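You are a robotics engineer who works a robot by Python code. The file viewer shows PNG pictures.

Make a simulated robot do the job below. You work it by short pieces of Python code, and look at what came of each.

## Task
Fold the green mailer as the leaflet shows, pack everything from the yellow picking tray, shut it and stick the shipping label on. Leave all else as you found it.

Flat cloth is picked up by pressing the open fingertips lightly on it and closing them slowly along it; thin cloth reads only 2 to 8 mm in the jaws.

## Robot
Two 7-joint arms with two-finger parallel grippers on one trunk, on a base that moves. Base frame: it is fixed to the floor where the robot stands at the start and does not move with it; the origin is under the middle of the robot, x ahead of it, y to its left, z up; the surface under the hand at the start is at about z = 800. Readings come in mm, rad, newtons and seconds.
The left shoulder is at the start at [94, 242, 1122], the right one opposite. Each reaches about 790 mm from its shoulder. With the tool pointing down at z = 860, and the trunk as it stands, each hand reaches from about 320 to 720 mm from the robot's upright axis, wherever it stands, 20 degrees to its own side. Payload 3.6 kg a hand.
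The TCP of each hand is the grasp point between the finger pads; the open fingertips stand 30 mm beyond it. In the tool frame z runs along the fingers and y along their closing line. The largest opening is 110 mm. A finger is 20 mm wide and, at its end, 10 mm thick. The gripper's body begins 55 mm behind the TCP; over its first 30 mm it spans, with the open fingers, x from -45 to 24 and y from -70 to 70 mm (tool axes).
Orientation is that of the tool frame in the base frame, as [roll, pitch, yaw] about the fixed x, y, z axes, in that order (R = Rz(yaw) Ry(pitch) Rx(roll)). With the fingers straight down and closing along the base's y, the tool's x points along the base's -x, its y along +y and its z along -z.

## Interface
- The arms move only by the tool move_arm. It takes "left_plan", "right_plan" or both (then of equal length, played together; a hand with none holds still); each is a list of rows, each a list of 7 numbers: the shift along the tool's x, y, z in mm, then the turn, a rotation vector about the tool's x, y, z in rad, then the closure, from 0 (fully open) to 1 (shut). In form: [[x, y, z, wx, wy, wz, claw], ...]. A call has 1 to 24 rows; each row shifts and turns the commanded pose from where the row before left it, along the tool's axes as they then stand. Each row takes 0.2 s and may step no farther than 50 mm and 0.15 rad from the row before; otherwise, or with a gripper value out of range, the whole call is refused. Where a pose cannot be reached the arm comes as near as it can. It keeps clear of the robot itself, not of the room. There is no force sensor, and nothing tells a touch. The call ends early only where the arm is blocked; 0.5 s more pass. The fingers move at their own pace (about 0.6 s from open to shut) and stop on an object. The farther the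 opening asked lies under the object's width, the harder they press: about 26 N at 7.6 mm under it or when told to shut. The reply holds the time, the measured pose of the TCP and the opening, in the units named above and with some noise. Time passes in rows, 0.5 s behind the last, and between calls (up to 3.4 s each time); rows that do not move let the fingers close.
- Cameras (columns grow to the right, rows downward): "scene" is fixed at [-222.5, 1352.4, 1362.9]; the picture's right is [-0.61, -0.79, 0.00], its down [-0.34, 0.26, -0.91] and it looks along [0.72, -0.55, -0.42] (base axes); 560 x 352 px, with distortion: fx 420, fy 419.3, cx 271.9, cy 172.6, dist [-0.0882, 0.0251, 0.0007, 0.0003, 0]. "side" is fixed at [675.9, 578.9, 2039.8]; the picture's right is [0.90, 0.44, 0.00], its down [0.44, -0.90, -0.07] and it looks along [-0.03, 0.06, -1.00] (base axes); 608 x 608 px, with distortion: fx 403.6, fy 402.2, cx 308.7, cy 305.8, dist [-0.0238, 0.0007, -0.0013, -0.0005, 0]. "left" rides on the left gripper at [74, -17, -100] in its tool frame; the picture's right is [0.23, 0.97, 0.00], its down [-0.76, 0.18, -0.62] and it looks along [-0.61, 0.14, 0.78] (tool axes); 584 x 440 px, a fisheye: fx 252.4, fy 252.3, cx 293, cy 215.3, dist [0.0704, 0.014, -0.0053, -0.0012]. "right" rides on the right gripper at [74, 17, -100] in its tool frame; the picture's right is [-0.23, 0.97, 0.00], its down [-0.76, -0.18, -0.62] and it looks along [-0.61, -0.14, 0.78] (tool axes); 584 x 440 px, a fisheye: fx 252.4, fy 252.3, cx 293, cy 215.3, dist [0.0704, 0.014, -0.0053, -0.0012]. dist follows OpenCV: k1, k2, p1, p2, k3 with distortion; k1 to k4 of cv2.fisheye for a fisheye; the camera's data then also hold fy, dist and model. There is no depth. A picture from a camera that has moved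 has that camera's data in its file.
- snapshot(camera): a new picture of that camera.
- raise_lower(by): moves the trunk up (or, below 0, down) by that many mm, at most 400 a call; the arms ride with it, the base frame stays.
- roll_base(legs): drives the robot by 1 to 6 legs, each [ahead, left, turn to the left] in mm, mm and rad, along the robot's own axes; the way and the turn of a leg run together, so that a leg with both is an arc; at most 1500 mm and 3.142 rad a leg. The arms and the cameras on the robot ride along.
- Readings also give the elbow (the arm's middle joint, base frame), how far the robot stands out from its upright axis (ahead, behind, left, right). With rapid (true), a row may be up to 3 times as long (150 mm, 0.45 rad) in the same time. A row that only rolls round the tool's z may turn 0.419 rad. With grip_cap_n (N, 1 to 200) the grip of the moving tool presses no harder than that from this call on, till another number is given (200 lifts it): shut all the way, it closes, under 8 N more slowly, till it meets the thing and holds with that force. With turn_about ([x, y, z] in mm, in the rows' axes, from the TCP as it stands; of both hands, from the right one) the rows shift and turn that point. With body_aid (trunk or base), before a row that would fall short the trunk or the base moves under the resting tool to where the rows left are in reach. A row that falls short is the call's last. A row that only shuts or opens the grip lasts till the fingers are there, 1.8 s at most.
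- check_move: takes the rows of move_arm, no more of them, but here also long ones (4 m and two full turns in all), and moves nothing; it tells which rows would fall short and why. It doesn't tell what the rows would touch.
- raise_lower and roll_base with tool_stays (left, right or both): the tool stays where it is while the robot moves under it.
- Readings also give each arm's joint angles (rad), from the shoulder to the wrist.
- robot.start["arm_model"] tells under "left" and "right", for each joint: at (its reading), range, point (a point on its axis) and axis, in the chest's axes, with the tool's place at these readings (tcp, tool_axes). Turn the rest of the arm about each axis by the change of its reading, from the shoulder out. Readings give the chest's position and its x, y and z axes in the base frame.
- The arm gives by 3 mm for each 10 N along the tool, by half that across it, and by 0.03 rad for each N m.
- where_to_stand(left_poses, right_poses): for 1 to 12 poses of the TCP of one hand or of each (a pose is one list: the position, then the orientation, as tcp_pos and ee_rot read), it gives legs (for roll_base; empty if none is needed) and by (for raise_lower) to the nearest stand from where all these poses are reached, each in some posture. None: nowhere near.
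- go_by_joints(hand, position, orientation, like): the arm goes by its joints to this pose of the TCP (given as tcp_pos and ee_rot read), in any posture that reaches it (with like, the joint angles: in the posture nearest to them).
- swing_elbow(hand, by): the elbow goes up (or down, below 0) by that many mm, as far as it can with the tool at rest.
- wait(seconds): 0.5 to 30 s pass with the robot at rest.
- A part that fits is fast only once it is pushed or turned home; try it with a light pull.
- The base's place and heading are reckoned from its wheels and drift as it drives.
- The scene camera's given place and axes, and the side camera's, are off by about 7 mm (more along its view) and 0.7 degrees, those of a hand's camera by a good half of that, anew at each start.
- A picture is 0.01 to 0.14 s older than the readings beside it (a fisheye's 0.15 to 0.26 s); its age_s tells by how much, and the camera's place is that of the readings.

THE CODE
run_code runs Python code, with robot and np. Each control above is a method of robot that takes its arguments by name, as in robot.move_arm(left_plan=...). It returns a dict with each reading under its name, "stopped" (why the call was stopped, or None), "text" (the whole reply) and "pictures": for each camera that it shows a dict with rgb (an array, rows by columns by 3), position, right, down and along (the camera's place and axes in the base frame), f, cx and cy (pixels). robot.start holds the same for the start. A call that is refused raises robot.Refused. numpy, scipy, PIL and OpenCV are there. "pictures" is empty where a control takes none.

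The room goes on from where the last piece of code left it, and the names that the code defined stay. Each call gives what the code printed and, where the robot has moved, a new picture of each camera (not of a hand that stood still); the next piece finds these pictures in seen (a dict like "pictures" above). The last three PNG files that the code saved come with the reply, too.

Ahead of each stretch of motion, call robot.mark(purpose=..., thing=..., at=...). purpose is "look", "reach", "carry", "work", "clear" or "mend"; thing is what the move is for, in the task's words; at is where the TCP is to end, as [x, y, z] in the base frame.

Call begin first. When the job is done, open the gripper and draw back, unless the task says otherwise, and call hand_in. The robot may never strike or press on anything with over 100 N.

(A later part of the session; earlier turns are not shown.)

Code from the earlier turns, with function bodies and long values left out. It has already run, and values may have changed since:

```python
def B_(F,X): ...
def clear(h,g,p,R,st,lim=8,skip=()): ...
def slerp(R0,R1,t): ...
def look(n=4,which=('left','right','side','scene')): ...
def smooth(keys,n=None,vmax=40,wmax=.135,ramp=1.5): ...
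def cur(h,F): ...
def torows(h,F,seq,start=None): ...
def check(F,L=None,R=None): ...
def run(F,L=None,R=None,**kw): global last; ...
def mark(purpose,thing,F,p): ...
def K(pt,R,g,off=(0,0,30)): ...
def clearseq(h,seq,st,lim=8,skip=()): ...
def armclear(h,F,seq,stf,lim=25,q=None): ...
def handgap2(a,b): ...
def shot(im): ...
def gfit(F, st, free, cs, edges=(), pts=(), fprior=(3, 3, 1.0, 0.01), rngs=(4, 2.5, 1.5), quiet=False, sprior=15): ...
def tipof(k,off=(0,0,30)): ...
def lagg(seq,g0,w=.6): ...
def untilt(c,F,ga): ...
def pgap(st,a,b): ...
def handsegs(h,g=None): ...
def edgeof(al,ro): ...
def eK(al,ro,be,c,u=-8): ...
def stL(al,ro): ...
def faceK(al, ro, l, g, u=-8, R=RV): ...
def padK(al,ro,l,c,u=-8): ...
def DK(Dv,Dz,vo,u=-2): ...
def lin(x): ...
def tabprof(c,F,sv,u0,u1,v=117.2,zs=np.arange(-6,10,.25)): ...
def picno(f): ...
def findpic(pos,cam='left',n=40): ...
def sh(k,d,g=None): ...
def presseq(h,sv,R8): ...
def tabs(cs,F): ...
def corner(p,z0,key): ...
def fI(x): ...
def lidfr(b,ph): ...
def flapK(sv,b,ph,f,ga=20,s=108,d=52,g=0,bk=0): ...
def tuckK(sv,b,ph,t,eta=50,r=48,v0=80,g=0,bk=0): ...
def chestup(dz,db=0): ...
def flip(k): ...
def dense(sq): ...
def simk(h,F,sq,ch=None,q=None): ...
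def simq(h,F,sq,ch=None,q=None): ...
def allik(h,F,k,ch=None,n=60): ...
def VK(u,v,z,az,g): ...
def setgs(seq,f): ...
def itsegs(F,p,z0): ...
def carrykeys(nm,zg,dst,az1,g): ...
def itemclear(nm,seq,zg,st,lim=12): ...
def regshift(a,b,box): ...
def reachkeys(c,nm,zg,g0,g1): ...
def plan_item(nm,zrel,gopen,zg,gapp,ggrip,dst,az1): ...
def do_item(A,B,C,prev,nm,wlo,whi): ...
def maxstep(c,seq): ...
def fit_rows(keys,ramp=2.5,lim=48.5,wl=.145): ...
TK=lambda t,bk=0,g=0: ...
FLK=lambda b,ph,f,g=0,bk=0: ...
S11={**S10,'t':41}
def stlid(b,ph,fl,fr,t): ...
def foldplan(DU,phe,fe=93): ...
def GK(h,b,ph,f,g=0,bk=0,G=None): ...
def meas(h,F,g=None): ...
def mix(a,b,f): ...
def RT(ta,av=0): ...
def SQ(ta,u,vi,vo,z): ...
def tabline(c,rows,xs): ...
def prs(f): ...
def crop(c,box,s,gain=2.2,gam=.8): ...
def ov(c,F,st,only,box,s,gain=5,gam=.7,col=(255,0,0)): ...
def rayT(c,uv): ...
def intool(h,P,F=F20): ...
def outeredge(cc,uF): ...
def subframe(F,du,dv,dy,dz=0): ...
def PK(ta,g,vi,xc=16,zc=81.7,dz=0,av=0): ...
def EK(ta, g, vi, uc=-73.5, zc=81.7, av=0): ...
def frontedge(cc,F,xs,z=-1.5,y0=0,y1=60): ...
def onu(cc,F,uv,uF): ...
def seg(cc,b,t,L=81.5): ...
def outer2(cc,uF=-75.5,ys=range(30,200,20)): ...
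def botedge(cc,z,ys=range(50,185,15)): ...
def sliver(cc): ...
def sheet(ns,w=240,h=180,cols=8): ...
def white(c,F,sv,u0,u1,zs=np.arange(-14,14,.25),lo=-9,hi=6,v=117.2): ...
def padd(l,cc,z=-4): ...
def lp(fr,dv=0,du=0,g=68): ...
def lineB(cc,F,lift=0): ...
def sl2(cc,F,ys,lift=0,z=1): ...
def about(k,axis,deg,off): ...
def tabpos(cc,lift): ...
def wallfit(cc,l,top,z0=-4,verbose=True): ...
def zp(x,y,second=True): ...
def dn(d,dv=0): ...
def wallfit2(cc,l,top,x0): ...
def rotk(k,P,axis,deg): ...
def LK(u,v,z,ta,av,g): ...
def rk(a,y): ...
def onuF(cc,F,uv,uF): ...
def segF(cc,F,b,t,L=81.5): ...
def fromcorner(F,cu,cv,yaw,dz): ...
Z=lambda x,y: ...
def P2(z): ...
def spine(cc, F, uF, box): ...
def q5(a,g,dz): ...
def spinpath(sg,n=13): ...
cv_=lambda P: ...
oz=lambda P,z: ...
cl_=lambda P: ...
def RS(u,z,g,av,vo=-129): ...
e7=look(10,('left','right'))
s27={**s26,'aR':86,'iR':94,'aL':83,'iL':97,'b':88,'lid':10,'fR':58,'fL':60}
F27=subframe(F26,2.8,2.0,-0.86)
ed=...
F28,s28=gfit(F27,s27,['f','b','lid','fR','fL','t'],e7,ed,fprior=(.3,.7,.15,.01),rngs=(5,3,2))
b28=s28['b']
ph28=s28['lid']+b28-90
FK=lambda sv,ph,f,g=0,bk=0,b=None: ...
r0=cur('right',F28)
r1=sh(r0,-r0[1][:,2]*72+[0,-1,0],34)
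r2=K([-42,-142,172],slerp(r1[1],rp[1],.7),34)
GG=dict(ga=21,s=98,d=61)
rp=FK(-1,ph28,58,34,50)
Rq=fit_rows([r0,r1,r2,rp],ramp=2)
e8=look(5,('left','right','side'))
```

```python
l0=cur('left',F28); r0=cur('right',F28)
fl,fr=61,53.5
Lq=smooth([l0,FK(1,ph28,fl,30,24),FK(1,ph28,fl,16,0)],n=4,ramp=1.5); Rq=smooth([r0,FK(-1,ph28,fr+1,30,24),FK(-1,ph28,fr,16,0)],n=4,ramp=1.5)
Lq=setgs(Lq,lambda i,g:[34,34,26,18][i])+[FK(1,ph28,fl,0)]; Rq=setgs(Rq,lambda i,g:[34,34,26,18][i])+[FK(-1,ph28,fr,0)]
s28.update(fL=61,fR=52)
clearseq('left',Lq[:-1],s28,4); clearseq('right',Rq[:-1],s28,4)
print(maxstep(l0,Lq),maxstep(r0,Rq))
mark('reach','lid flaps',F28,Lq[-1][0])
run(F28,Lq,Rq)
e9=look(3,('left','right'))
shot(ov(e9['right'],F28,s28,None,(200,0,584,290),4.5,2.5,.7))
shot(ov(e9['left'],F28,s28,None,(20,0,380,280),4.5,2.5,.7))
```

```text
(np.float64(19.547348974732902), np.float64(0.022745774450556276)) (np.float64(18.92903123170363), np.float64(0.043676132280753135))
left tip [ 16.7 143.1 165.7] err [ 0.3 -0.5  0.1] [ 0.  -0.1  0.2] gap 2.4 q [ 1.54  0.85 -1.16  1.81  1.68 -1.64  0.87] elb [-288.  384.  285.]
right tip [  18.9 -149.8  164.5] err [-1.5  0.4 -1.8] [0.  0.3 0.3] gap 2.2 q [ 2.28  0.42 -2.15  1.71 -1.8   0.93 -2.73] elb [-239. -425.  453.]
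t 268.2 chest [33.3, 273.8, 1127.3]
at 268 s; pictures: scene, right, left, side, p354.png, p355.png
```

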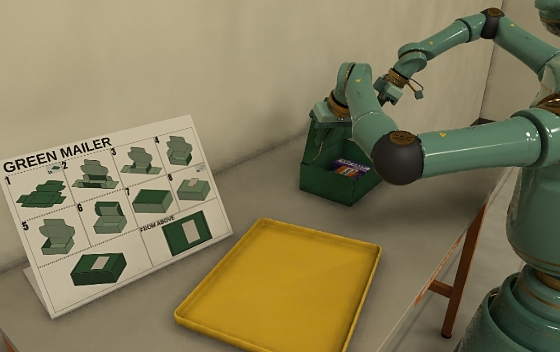

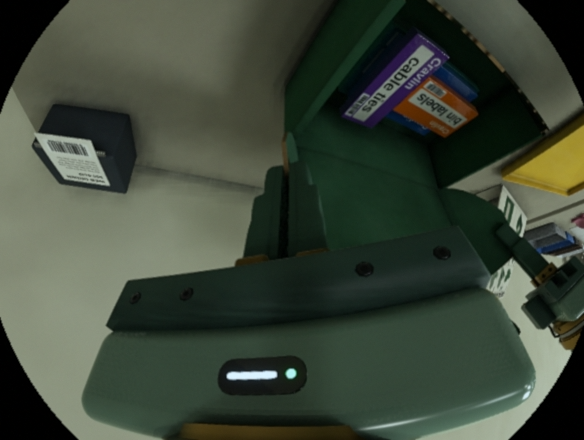

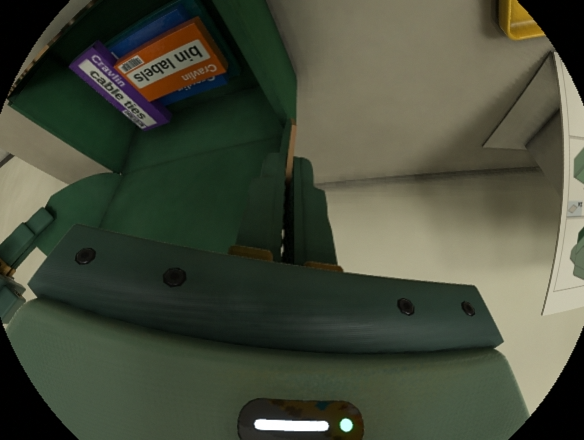

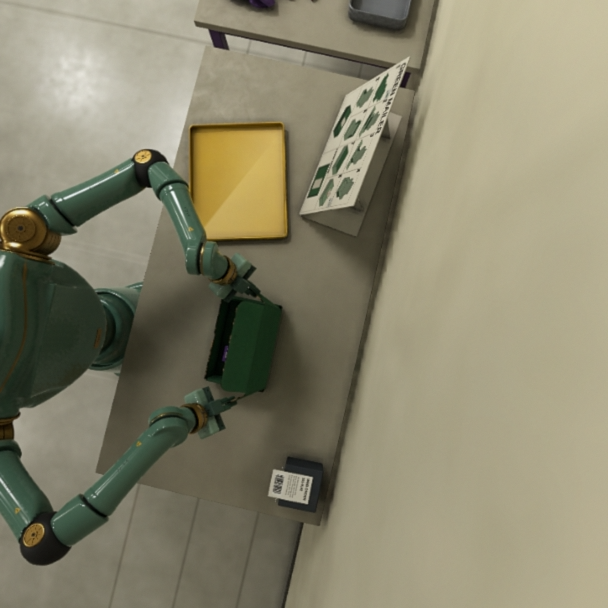

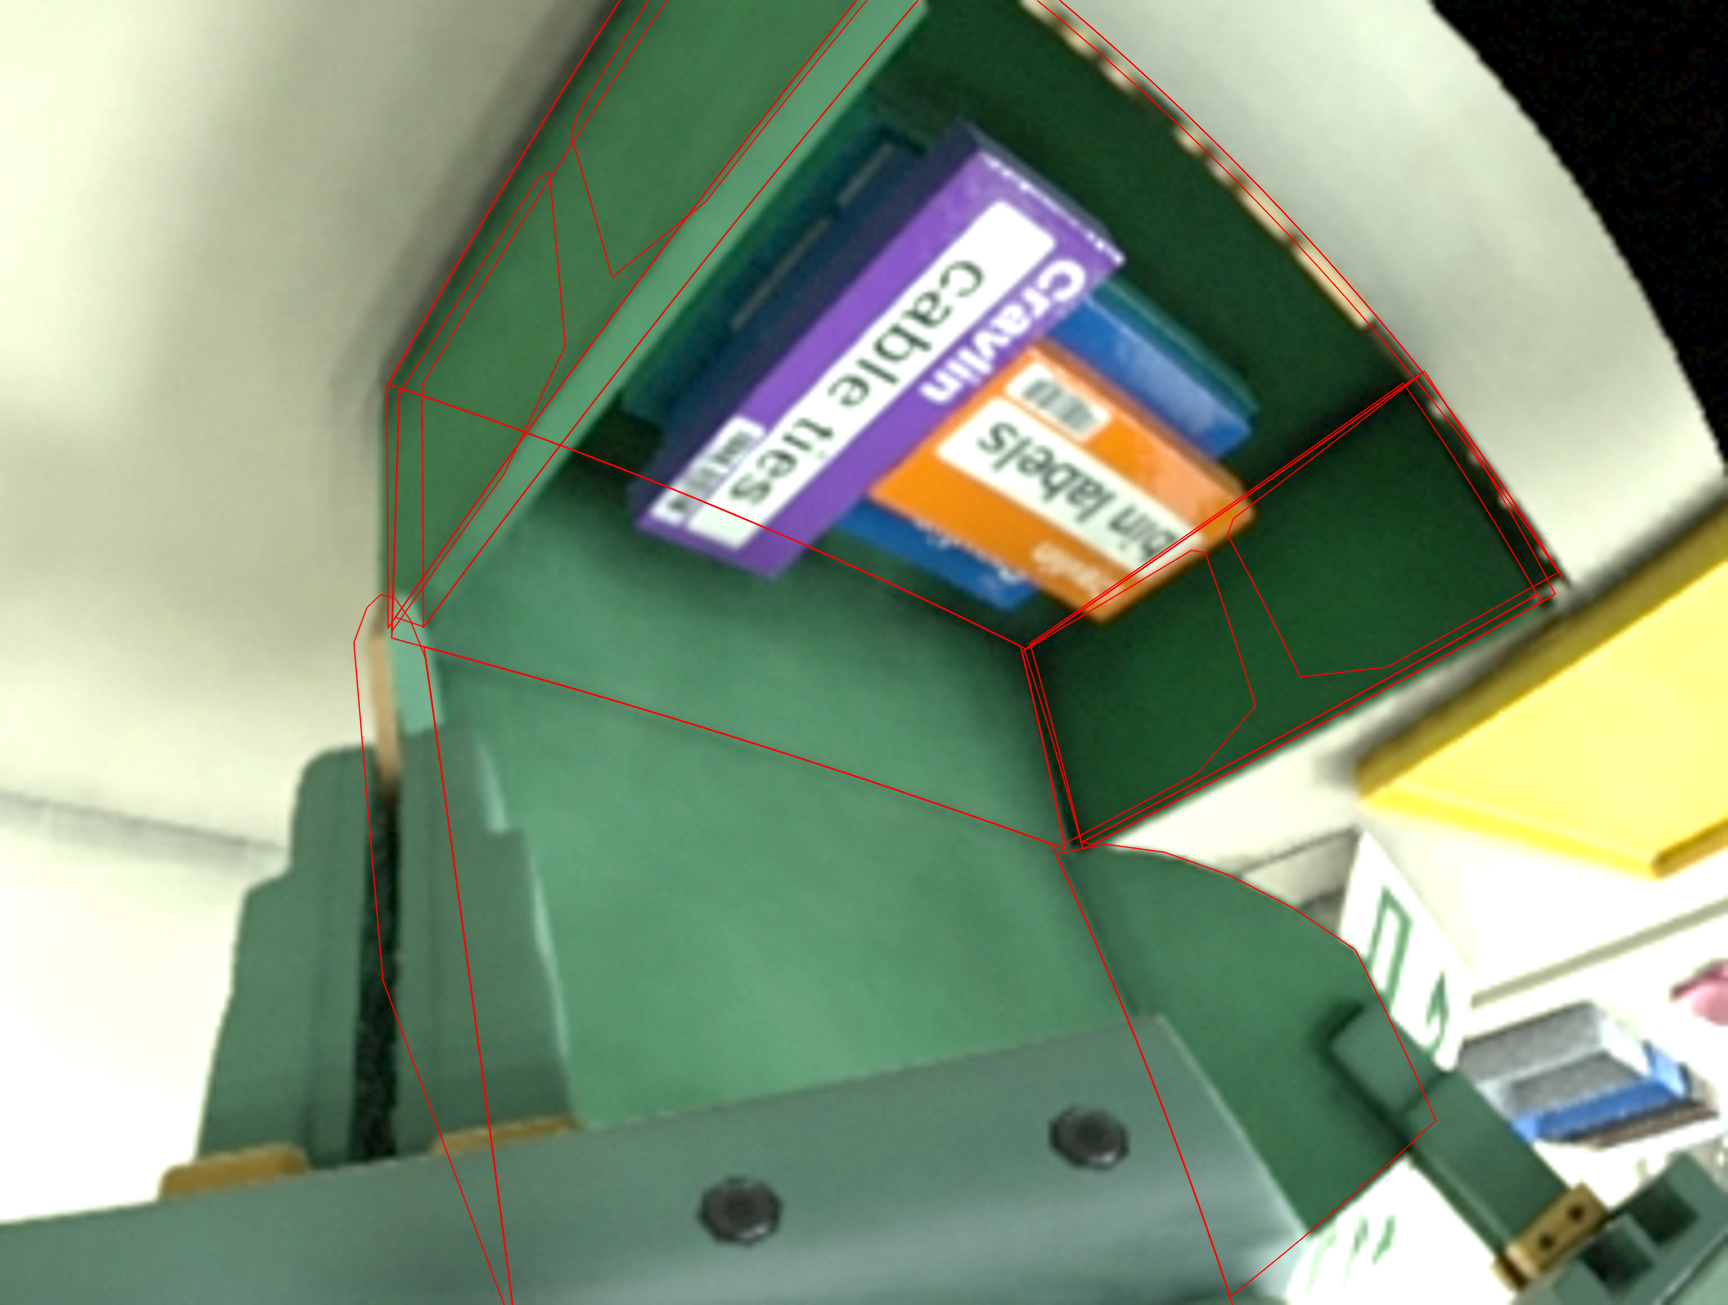

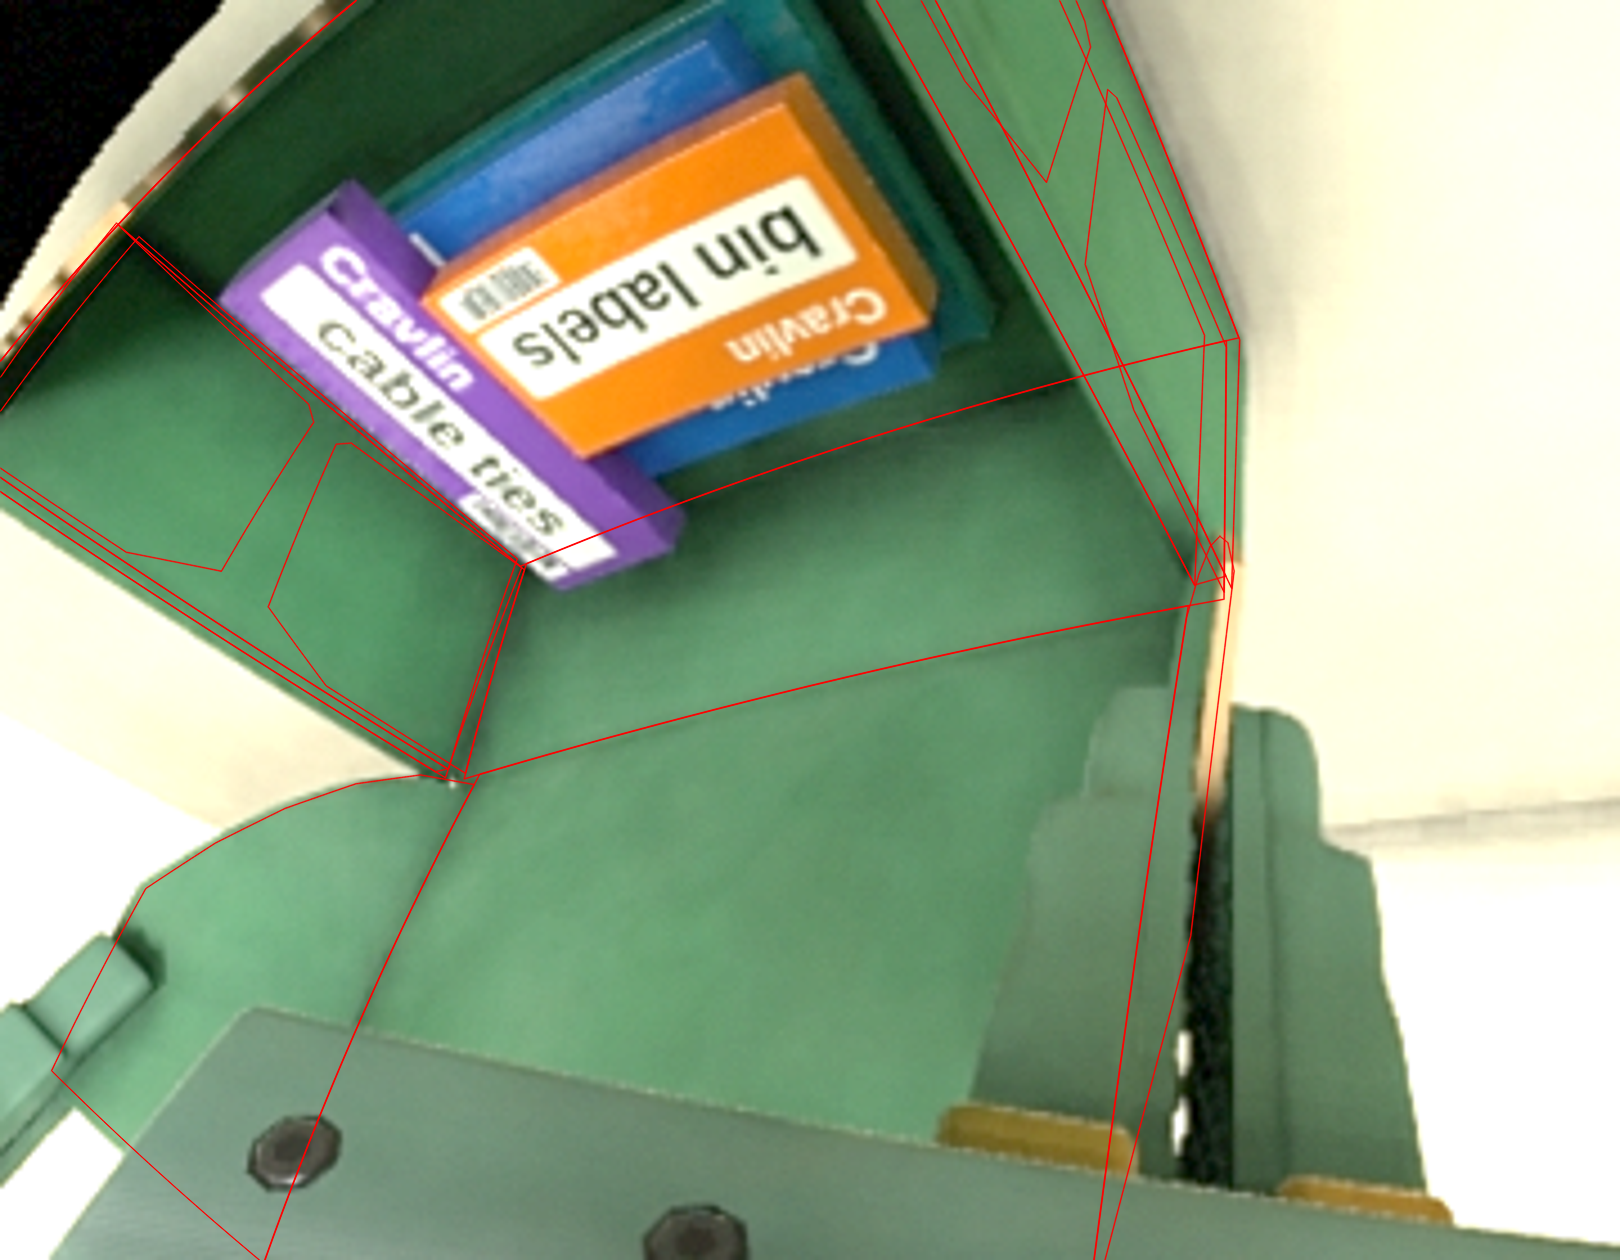

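```python
path=[(10.2,64,57.5),(9.6,70,65),(9.2,76,72.5),(9.2,82,80),(9.6,88,87),(11.5,92,92),(16,93,93),(20,93,93)]
Lq=[FK(1,p,a) for p,a,b_ in path]; Rq=[FK(-1,p,b_) for p,a,b_ in path]
path2=[(24,93),(30,93),(35.5,93),(39.5,93),(41,93)]
L2=[FK(1,p,a) for p,a in path2]; R2=[FK(-1,p,a) for p,a in path2]
print(maxstep(cur('left',F28),Lq+L2),maxstep(cur('right',F28),Rq+R2))
allp=[(p,a,b_) for p,a,b_ in path]+[(p,a,a) for p,a in path2]
stf=lambda i: stlid(b28,allp[i][0],allp[i][1],allp[i][2],40)
clearseq('left',Lq+L2,stf,6,skip=('fL',)); clearseq('right',Rq+R2,stf,6,skip=('fR',))
print(handgap2(L2[-1],R2[-1]))
print(robot.check_move(left_plan=torows('left',F28,Lq+L2),right_plan=torows('right',F28,Rq+R2))['text'])
```

```text
(np.float64(15.17272659073491), np.float64(0.10524157519643208)) (np.float64(15.17272659073491), np.float64(0.13131730846688755))
left 6 ['t:motor:6']
left 7 ['t:motor:6']
left 8 ['t:motor:6']
left 9 ['t:motor:6']
left 10 ['t:motor:6']
left 11 ['t:motor:6']
left 12 ['t:motor:6']
right 6 ['t:motor:6']
right 7 ['t:motor:6']
right 8 ['t:motor:6']
right 9 ['t:motor:6']
right 10 ['t:motor:6']
right 11 ['t:motor:6']
right 12 ['t:motor:6']
{'body/body': 72, 'neck/body': 105, 'cam/body': 109}
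every row is in reach
at 268 s; pictures: scene, side
```

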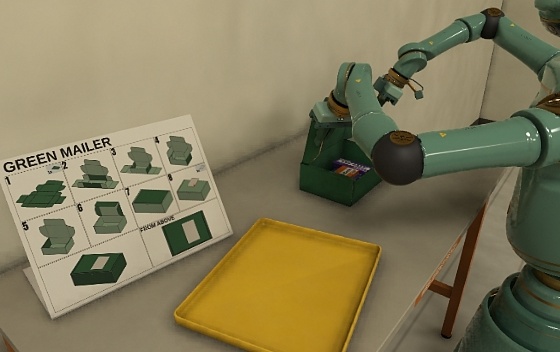

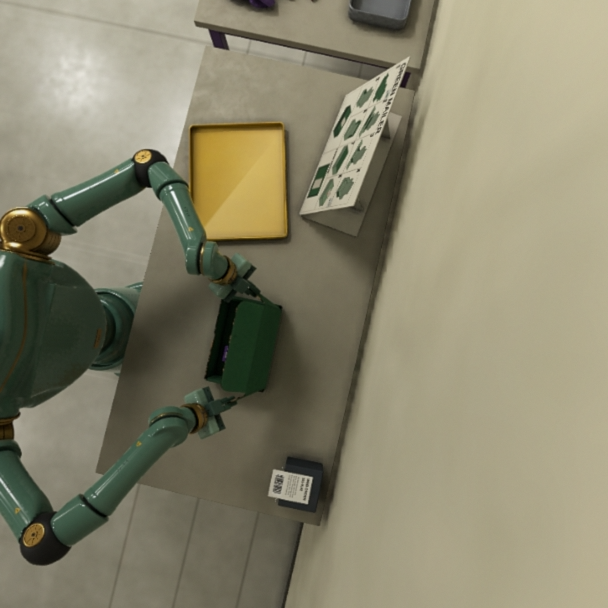

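```python
mark('work','lid flaps',F28,Lq[-1][0])
run(F28,Lq,Rq)
e10=look(3,('left','right','side'))
st=stlid(b28,20,93,93,39)
shot(ov(e10['right'],F28,st,None,(200,0,584,290),4.5,3,.7))
shot(ov(e10['left'],F28,st,None,(20,0,380,280),4.5,3,.7))
shot(ov(e10['side'],F28,st,None,(175,275,305,415),8,2.,.7))
```

```text
left tip [ -3.1 111.3 150.6] err [0.9 0.3 0.3] [ 0.  -0.2  0.5] gap 2.3 q [ 1.56  0.78 -1.33  2.06  1.34 -1.8   1.84] elb [-269.  367.  277.]
right tip [  -4.9 -110.4  147.5] err [-1.   0.4 -2.8] [ 0.1 -0.2 -0.1] gap 2.1 q [ 2.32  0.14 -2.22  1.84 -2.3   1.19 -1.53] elb [-224. -339.  470.]
t 270.2 chest [33.3, 273.9, 1127.4]
at 270 s; pictures: scene, right, left, side, p356.png, p357.png, p358.png
```

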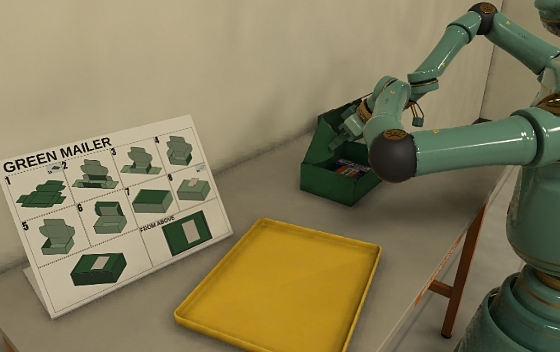

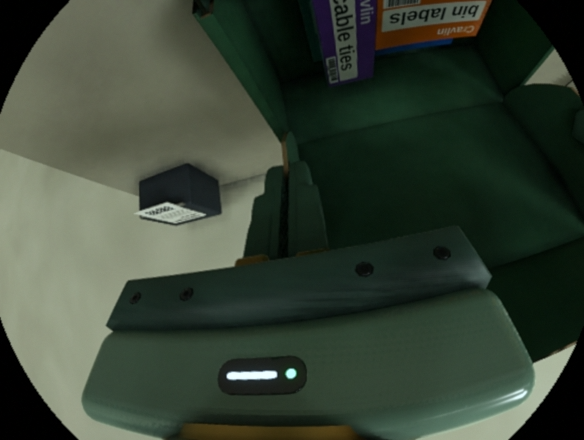

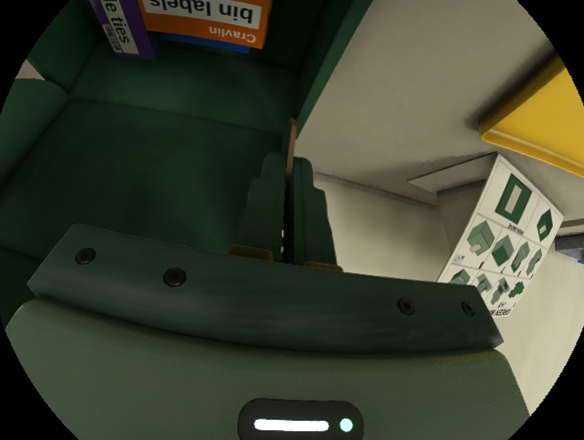

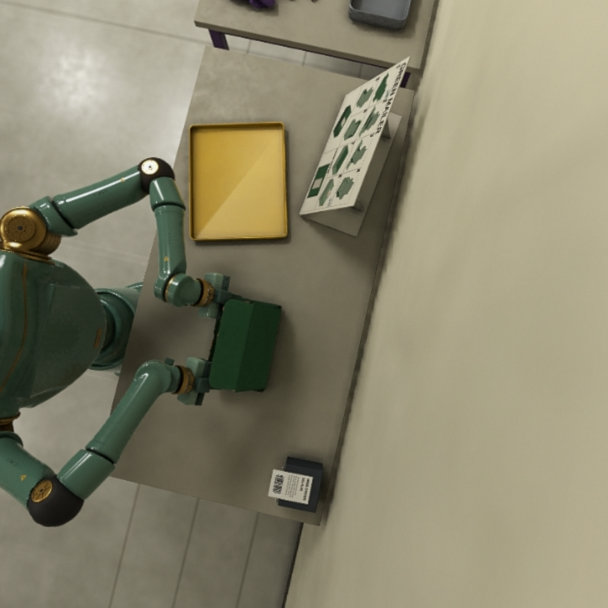

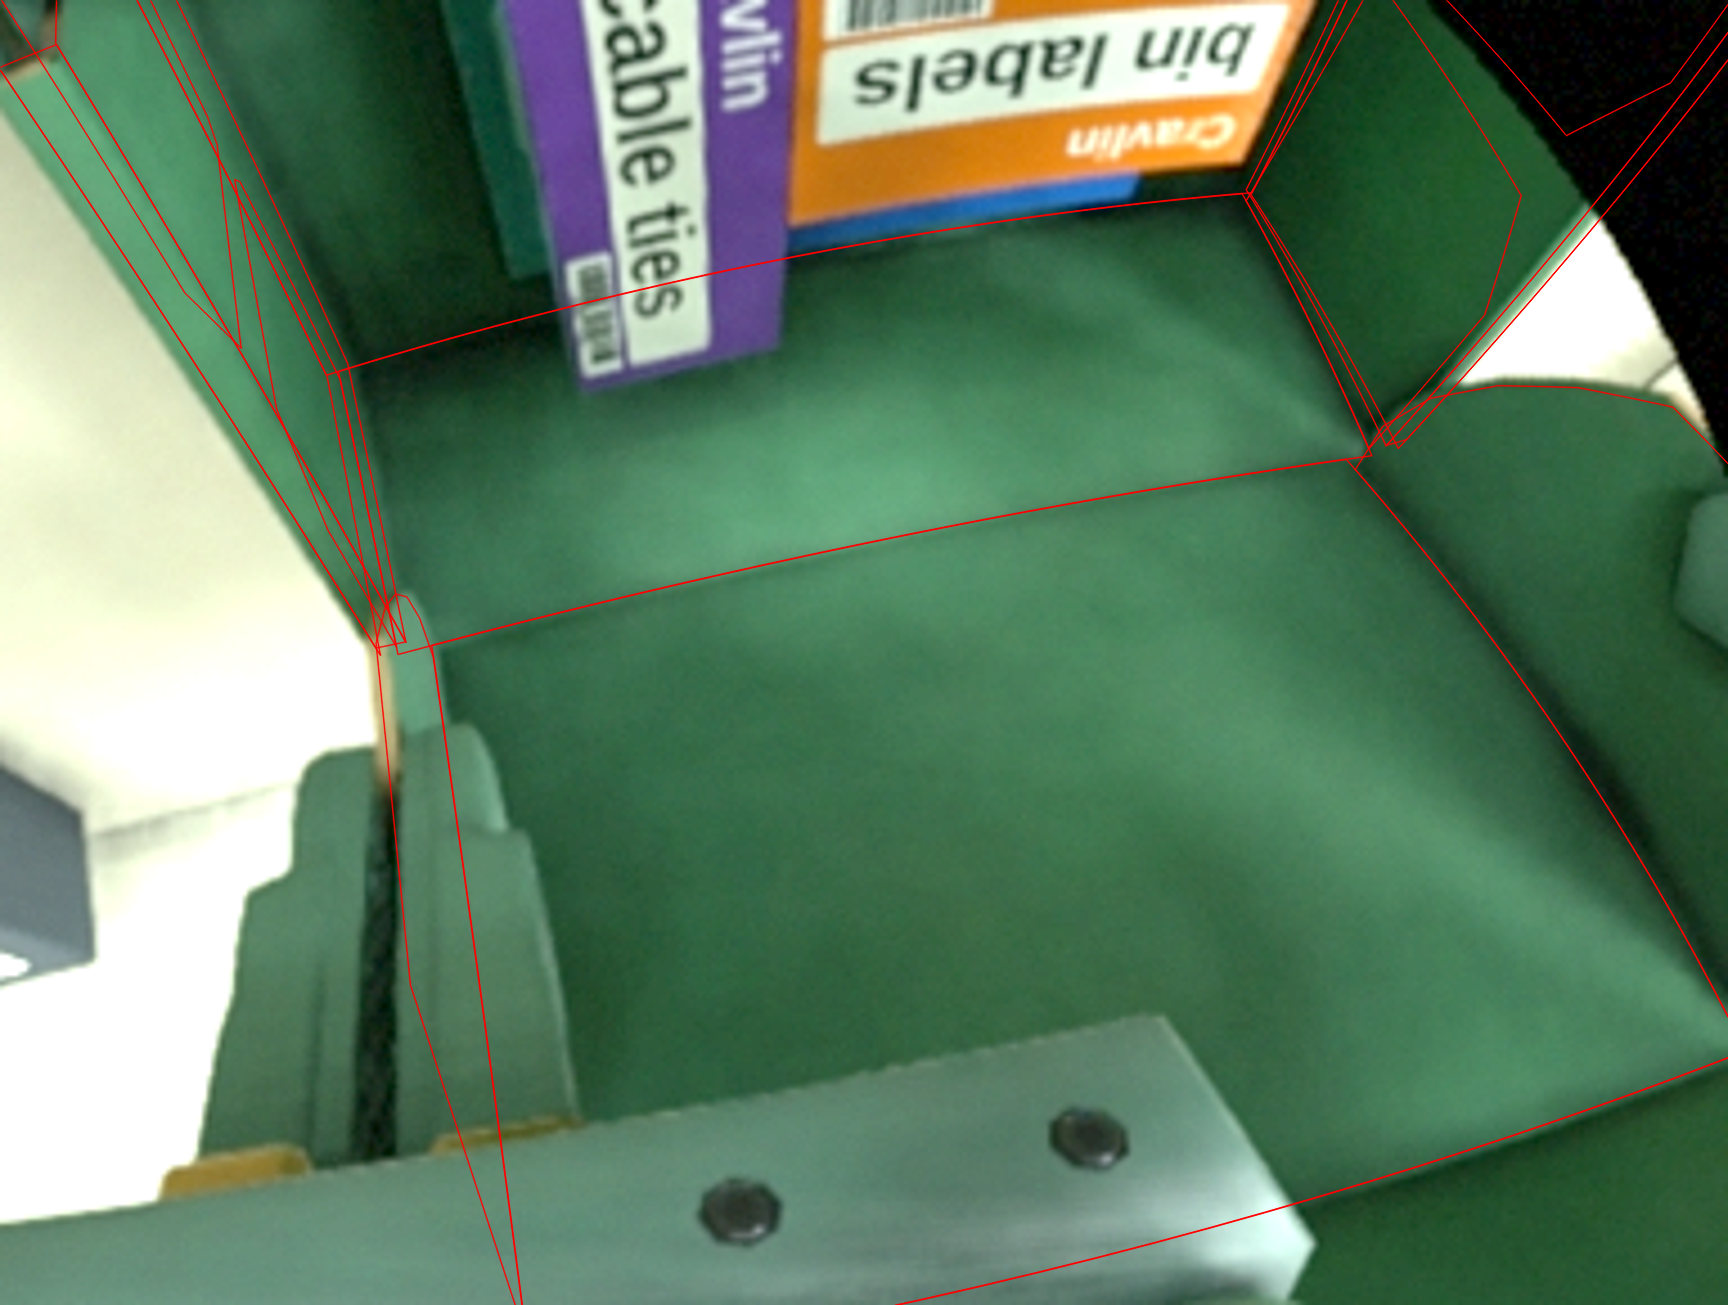

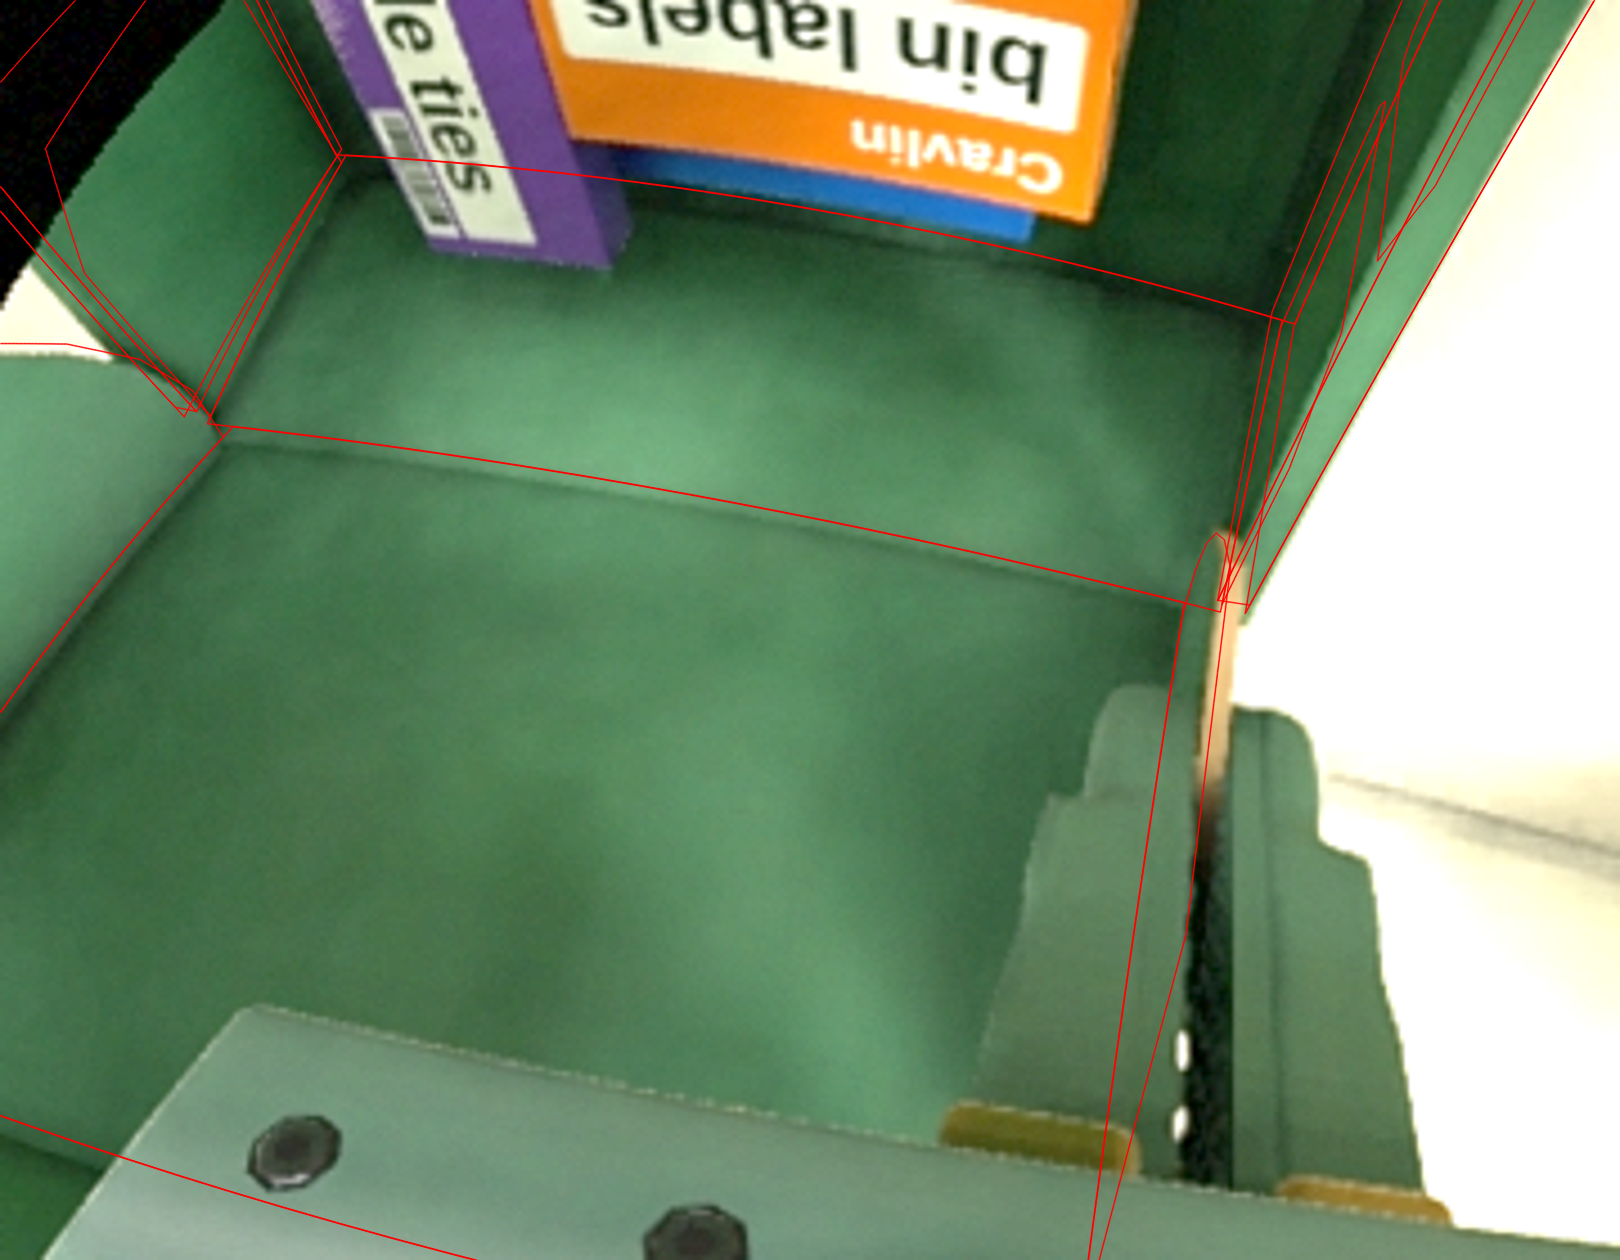

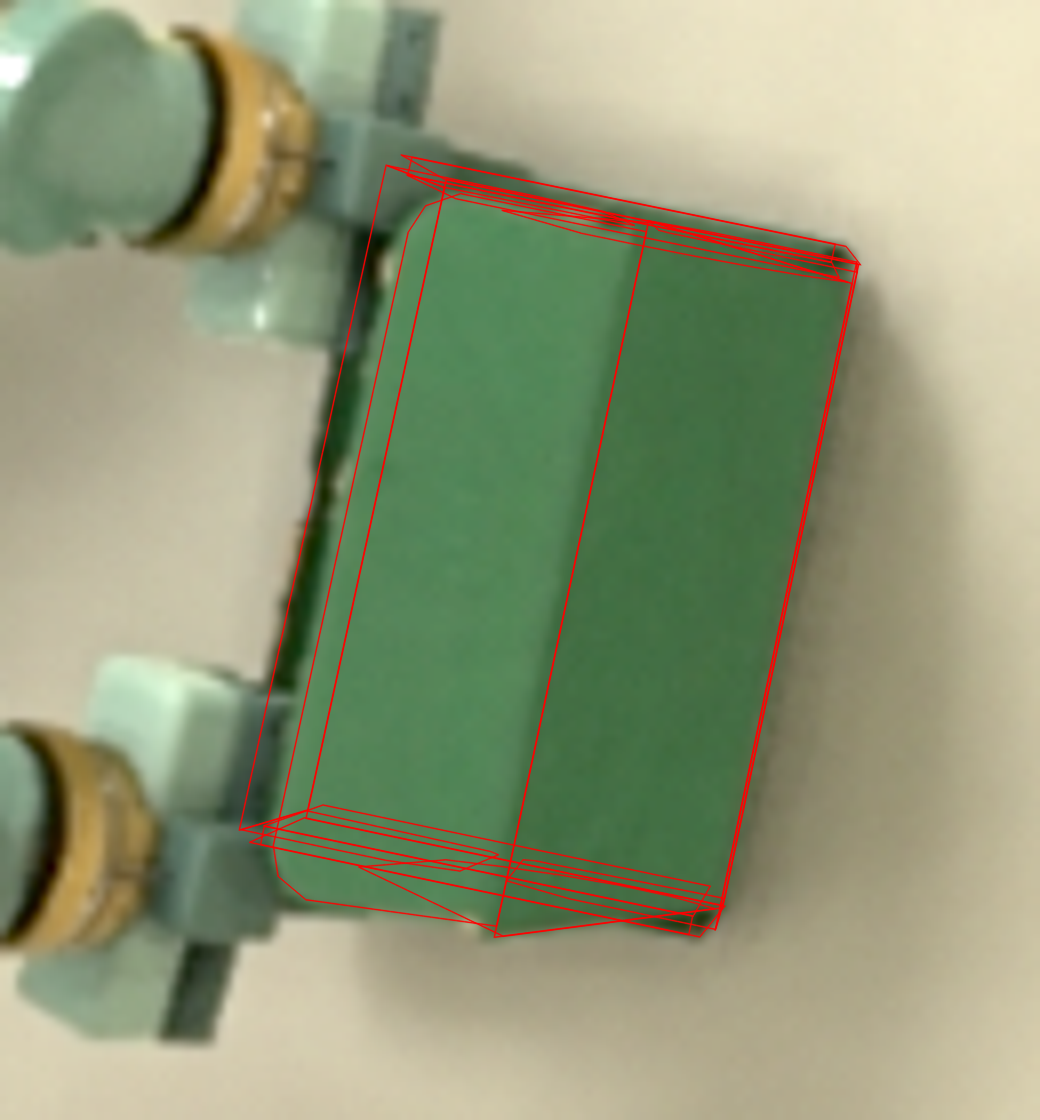

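```python
mark('work','lid',F28,L2[-1][0])
run(F28,L2,R2)
e11=look(4,('left','right','side','scene'))
st=stlid(b28,41,93,93,43)
shot(ov(e11['right'],F28,st,None,(170,0,584,290),4.3,3.5,.7))
shot(ov(e11['left'],F28,st,None,(20,0,420,280),4.3,3.5,.7))
shot(ov(e11['side'],F28,st,None,(175,275,305,415),8,2.,.7))
```

```text
left tip [-23.2 111.6 115.4] err [0.2 0.6 2.3] [-0.  -0.3  0.4] gap 2.3 q [ 1.31  0.86 -1.44  2.26  0.63 -1.7   2.03] elb [-302.  382.  222.]
right tip [ -24.9 -110.7  112.7] err [-1.4  0.  -0.4] [-0.  -0.2  0.1] gap 2.1 q [ 2.34 -0.15 -2.5   2.02 -2.86  1.44 -0.89] elb [-230. -253.  465.]
t 271.5 chest [32.6, 273.8, 1126.8]
at 272 s; pictures: scene, right, left, side, p359.png, p360.png, p361.png
```

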